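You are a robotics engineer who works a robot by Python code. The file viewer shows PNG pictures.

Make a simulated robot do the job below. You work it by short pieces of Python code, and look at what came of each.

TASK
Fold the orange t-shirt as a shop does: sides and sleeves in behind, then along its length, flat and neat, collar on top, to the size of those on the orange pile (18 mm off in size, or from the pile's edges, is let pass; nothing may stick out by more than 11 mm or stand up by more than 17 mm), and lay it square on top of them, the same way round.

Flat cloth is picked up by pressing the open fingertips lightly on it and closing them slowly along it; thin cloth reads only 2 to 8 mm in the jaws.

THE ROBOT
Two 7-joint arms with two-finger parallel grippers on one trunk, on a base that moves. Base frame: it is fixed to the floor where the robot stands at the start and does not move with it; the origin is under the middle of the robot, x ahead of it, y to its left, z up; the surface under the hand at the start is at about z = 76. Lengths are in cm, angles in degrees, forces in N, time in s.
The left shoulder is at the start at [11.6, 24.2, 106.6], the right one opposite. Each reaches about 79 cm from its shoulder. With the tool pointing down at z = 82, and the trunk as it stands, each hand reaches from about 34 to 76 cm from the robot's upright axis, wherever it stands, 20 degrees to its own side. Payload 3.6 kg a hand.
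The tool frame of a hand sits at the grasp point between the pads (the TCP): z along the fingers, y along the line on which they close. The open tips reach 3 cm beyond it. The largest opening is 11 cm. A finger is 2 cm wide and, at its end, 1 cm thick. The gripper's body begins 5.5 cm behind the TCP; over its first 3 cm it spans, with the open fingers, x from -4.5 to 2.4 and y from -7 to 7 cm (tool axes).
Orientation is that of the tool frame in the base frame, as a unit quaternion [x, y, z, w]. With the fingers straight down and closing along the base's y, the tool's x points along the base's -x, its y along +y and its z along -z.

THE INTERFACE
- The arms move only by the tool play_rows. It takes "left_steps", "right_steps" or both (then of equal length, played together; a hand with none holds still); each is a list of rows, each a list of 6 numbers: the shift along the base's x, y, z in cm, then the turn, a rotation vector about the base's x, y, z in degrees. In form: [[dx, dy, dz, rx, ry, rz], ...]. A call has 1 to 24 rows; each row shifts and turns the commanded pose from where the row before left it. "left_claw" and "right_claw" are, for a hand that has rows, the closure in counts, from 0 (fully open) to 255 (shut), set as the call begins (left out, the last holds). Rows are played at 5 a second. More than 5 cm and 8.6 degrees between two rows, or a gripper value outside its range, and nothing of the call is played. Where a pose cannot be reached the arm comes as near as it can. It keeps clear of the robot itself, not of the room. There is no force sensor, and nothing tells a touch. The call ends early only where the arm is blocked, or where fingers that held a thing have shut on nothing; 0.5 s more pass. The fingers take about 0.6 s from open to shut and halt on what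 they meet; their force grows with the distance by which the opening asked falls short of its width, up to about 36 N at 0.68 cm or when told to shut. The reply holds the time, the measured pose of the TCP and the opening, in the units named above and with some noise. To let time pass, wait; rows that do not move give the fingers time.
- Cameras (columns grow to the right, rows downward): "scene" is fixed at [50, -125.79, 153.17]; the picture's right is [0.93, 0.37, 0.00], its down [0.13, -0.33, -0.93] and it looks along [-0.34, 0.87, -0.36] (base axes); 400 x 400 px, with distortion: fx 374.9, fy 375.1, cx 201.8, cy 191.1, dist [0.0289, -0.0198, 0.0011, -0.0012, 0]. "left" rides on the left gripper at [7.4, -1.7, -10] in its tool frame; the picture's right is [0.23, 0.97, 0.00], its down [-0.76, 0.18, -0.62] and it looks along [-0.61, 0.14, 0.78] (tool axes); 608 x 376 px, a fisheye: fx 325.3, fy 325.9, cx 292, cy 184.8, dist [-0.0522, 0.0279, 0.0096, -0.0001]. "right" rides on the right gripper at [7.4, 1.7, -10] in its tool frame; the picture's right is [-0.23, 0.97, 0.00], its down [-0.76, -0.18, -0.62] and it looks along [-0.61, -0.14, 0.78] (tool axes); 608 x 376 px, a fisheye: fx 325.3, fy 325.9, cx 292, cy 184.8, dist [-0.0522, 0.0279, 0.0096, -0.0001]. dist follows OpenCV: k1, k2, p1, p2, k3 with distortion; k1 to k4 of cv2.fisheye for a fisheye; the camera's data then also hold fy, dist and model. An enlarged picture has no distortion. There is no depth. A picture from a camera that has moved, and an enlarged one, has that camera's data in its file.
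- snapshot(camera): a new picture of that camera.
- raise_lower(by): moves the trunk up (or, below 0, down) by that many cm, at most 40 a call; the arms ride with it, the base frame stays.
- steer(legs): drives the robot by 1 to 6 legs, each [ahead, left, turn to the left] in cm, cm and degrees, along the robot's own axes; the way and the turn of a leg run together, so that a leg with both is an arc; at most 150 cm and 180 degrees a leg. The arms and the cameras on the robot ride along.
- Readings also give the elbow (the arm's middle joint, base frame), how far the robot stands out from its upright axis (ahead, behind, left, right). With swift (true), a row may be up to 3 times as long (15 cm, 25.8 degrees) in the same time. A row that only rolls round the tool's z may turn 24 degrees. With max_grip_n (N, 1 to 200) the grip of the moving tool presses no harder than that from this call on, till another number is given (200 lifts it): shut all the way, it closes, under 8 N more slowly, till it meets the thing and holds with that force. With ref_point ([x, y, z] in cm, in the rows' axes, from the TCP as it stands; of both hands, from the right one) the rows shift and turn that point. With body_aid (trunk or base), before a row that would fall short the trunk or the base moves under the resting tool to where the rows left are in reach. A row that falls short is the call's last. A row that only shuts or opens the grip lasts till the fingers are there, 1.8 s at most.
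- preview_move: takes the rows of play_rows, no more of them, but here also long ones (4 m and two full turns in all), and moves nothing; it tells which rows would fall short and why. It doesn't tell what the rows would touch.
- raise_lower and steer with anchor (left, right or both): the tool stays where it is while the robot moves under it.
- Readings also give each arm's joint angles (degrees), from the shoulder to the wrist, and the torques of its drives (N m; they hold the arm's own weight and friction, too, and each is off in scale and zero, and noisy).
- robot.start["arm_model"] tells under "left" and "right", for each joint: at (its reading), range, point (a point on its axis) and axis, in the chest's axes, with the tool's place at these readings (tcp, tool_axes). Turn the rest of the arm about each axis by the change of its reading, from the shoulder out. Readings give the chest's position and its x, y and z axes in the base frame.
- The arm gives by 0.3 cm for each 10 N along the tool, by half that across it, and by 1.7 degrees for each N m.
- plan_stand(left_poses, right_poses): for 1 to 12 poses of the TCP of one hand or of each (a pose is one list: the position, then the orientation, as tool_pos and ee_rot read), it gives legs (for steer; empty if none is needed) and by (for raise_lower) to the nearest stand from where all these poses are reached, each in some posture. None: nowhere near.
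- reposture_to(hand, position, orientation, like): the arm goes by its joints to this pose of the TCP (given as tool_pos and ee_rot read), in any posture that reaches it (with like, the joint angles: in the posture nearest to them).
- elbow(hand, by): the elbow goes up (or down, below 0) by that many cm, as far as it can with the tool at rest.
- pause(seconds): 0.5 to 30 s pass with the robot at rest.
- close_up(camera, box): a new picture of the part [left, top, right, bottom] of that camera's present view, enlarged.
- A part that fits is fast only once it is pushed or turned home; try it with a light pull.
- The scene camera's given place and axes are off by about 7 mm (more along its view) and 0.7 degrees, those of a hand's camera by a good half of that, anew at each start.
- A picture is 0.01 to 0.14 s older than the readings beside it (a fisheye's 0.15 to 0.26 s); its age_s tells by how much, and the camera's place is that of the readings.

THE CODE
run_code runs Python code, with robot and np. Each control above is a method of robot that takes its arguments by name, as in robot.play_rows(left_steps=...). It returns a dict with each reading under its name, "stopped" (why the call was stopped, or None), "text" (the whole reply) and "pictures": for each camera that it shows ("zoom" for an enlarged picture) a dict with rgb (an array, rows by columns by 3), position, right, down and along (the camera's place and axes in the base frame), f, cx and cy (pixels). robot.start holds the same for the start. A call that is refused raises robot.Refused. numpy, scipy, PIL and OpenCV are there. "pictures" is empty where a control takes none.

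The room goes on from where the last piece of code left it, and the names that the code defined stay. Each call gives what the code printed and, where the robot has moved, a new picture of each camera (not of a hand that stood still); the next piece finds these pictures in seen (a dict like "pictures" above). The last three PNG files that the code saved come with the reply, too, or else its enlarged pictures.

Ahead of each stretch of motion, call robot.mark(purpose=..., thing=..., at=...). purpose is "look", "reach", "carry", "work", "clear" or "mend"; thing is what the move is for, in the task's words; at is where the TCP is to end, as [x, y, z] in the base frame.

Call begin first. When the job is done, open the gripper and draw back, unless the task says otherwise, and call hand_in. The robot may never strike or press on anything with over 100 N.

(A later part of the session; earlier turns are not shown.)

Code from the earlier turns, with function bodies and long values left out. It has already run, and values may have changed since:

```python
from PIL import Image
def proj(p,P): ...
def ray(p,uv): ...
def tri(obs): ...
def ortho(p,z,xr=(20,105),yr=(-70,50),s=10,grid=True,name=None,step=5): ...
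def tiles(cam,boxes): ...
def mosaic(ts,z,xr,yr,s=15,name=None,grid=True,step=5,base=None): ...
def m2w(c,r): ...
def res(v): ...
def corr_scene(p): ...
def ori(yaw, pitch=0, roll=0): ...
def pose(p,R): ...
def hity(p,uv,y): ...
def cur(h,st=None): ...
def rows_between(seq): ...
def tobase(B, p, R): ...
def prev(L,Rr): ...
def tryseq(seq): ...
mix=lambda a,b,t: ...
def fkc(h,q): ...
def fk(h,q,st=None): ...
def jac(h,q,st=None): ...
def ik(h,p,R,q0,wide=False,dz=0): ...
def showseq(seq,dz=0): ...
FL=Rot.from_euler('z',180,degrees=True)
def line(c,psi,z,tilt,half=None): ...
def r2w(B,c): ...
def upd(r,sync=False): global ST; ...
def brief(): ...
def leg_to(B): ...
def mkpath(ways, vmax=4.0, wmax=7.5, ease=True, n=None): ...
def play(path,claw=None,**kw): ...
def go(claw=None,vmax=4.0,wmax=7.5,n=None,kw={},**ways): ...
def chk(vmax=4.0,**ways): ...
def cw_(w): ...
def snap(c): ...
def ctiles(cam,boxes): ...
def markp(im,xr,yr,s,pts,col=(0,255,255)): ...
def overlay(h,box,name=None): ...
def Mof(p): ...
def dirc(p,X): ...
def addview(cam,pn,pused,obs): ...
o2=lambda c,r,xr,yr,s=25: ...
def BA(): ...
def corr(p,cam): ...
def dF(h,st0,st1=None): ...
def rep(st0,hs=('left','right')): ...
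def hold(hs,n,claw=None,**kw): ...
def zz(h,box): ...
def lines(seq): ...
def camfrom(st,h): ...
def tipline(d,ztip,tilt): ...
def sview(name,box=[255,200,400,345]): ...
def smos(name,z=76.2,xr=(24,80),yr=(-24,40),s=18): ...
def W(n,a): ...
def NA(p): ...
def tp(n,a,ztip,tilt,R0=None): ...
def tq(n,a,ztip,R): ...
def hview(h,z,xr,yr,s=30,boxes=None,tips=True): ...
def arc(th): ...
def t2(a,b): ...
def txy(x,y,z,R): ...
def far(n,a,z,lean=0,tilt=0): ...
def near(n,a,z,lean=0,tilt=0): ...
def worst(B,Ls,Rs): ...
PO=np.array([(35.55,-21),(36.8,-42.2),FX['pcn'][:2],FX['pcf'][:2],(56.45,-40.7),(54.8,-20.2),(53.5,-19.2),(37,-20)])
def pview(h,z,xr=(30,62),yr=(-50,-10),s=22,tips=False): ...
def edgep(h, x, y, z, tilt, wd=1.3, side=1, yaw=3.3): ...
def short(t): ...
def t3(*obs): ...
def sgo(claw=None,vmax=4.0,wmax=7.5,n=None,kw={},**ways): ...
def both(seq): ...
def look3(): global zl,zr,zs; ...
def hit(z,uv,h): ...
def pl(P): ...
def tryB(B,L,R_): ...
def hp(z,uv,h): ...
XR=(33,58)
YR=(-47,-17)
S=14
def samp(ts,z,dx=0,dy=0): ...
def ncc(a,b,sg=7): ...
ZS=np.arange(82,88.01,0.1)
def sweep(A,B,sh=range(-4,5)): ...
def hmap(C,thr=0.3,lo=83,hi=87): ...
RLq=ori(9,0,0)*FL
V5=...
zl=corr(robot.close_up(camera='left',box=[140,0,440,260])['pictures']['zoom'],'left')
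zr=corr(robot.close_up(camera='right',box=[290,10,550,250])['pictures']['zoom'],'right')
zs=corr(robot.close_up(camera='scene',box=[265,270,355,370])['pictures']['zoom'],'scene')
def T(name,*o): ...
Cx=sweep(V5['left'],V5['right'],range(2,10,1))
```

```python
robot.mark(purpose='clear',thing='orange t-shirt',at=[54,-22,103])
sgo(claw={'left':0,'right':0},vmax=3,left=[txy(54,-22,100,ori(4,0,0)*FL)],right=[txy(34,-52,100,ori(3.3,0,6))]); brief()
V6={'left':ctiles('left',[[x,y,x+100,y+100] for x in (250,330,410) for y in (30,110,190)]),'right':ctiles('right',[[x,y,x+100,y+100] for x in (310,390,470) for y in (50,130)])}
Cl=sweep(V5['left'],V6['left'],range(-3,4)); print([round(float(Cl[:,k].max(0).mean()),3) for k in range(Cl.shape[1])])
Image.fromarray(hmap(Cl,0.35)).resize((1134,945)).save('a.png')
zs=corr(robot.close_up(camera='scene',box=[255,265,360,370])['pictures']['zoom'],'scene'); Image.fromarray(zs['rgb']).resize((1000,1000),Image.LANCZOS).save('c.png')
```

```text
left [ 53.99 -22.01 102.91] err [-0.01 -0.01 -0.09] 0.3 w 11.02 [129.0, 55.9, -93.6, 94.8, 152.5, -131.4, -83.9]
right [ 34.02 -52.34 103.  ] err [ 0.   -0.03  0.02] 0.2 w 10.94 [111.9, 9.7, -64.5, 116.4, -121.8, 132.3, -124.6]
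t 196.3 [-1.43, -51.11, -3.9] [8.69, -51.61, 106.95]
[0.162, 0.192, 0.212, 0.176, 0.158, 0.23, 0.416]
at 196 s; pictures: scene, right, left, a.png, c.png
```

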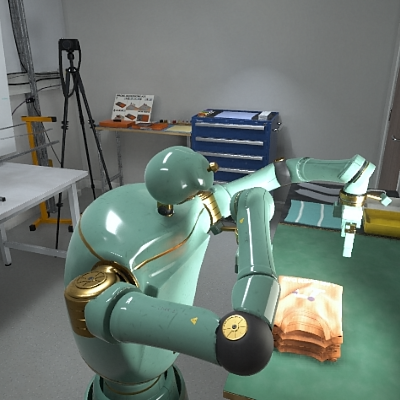

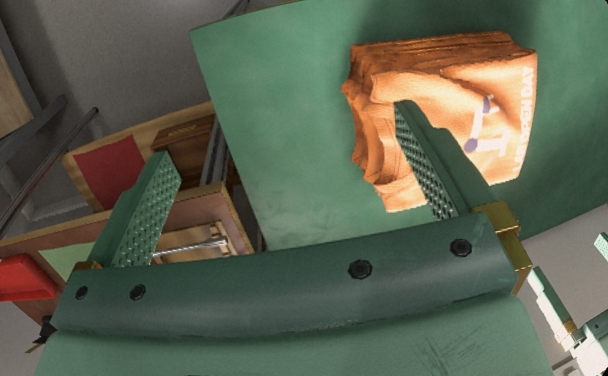

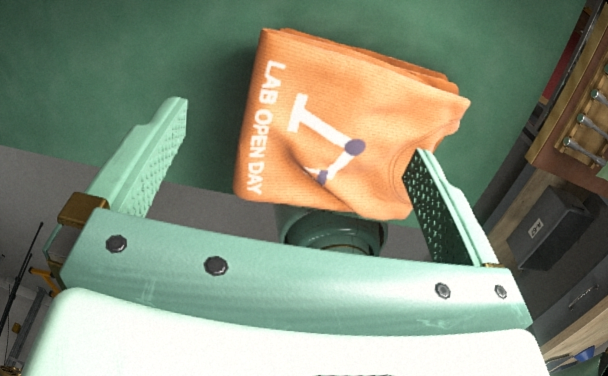

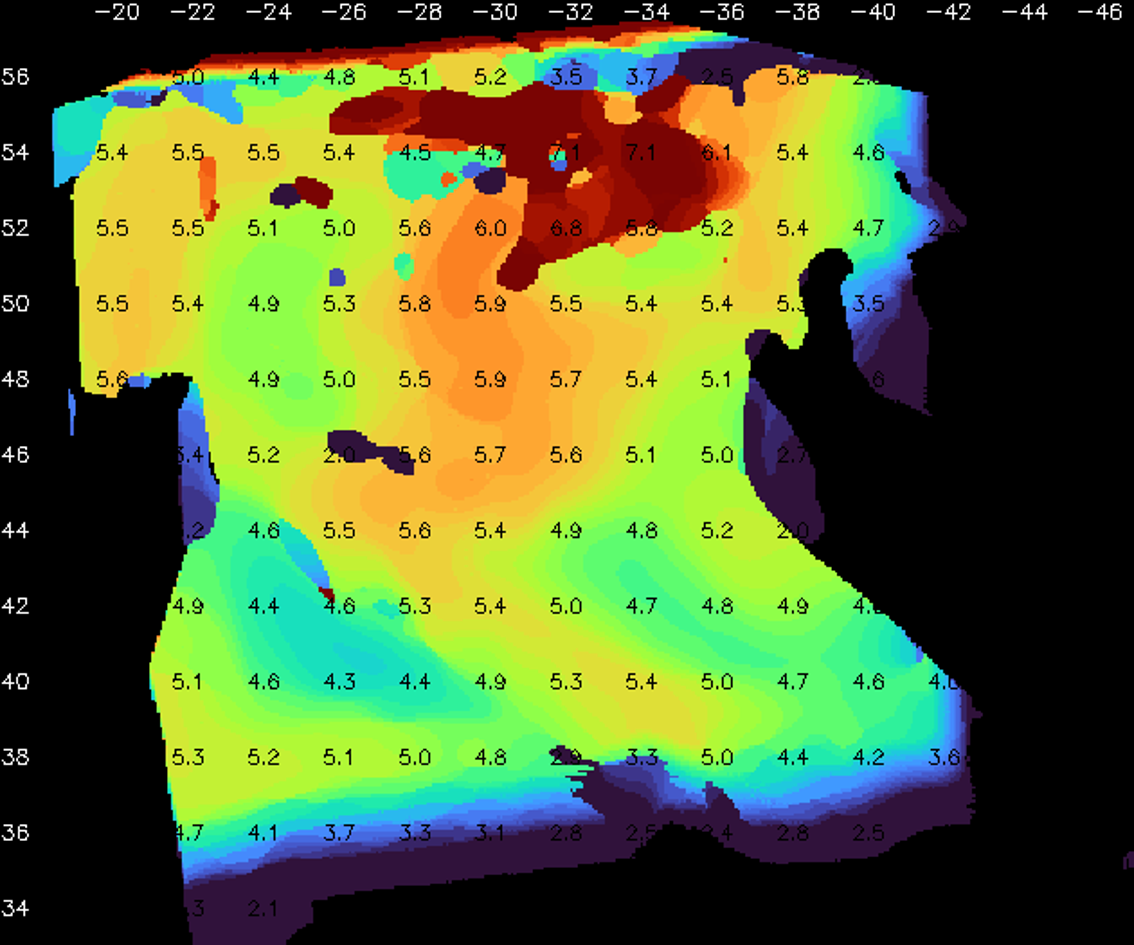

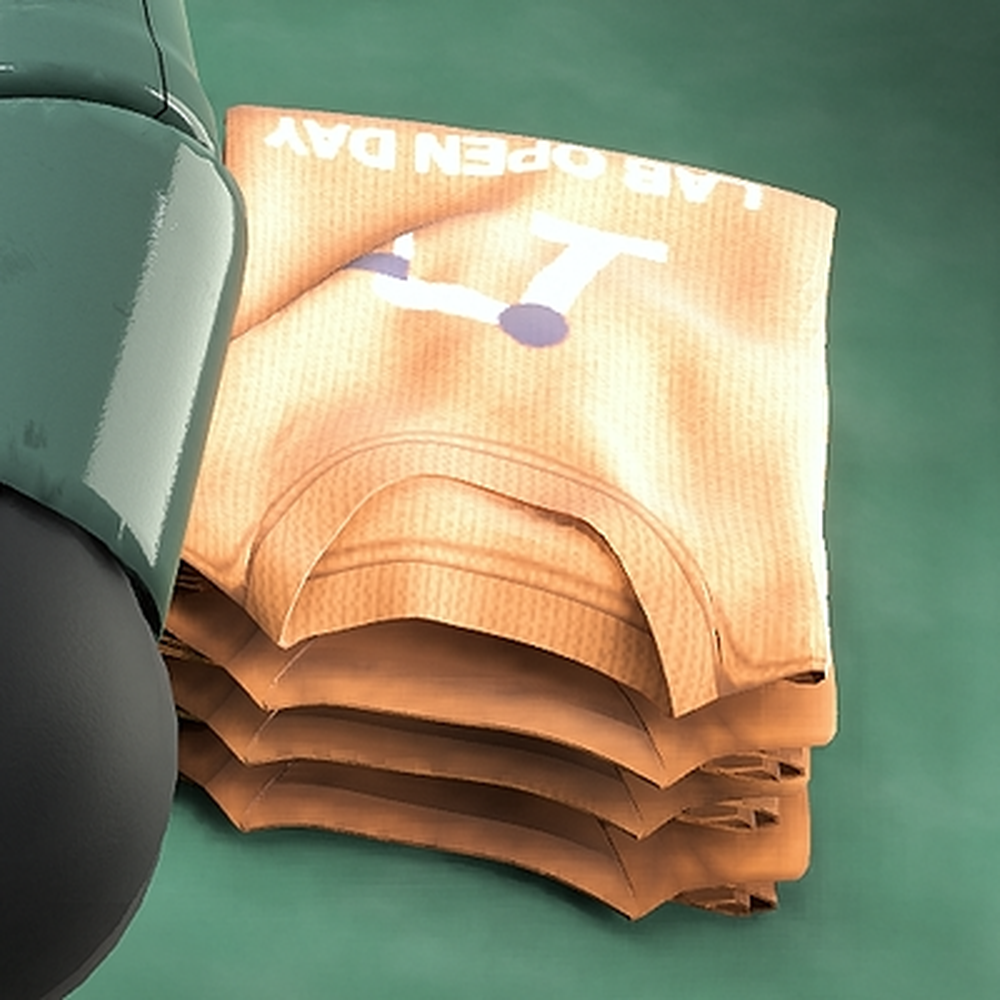

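```python
Cl=sweep(V5['left'],V6['left'],range(3,7)); print([round(float(Cl[:,k].max(0).mean()),3) for k in range(Cl.shape[1])])
c=Cl.max(1); z=ZS[c.argmax(0)]; q=c.max(0)
xs=XR[1]-(np.arange(z.shape[0])+.5)/S; ys=YR[1]-(np.arange(z.shape[1])+.5)/S
m=(q>0.55)&((xs>37.5)&(xs<54.5))[:,None]&((ys<-20.5)&(ys>-40))[None]
print(m.mean(),np.percentile(z[m],[5,25,50,75,95,99,99.8]))
Image.fromarray(hmap(Cl,0.4)).resize((1134,945)).save('a.png')
zl=corr(robot.close_up(camera='left',box=[220,10,490,240])['pictures']['zoom'],'left'); Image.fromarray(zl['rgb']).resize((1000,1000),Image.LANCZOS).save('b.png')
```

```text
[0.416, 0.421, 0.249, 0.16]
0.38484353741496596 [84.5 84.9 85.2 85.5 85.9 86.  86. ]
at 196 s; pictures: a.png, b.png
```

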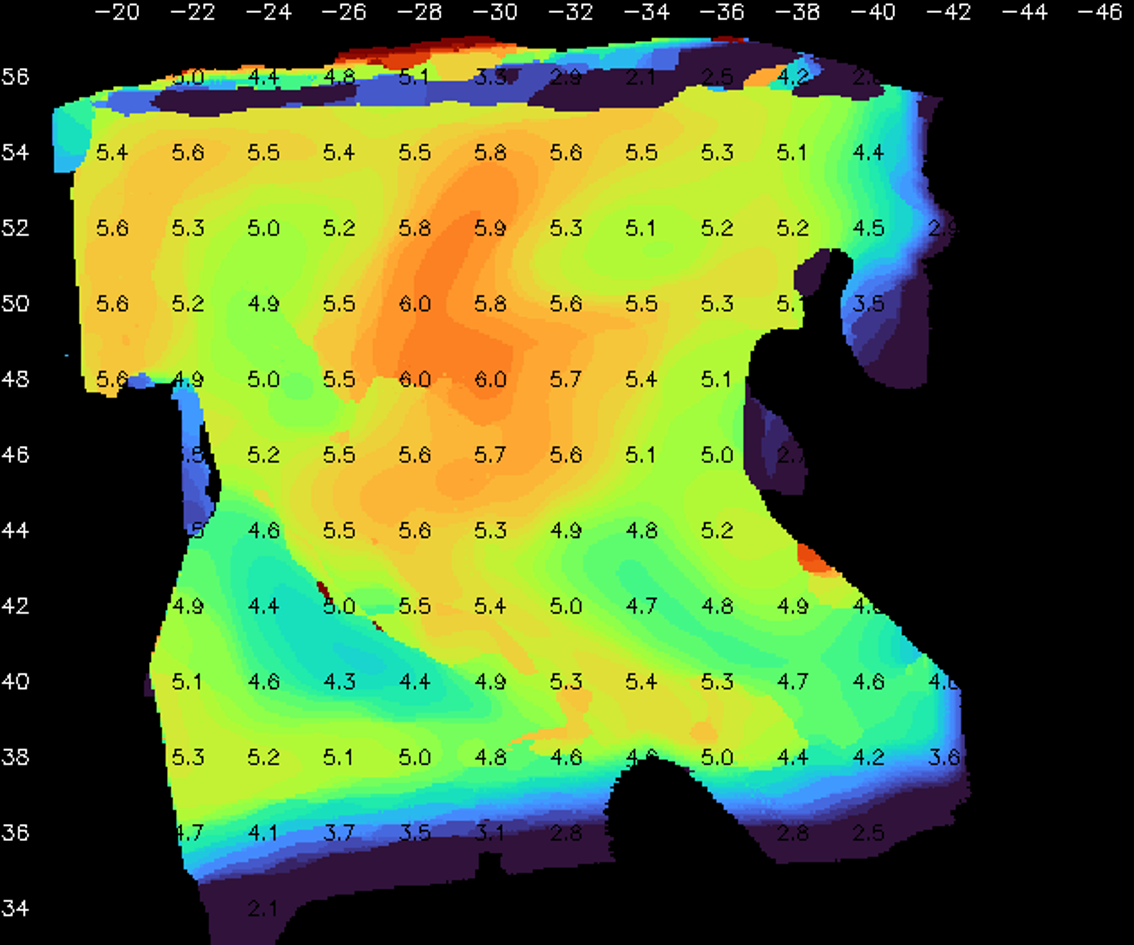

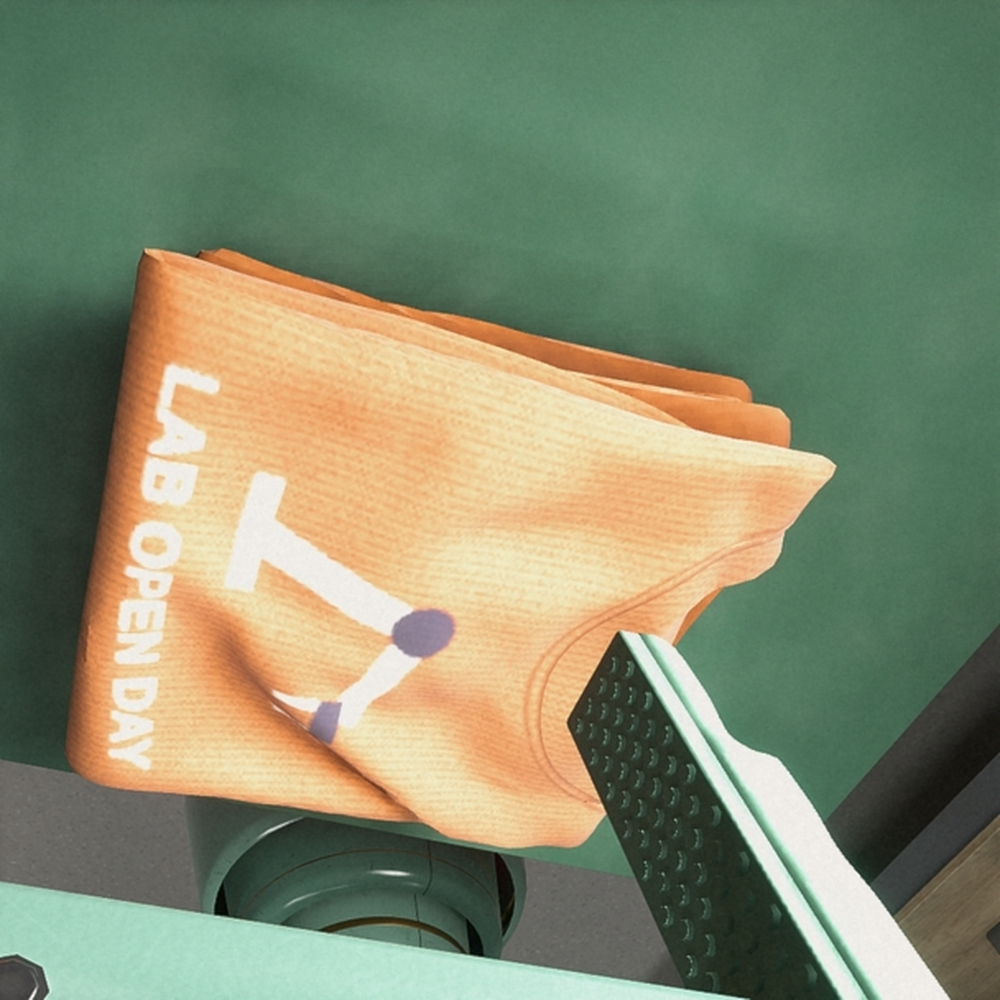

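Request:
hand_in()

```text
Handed in.
```

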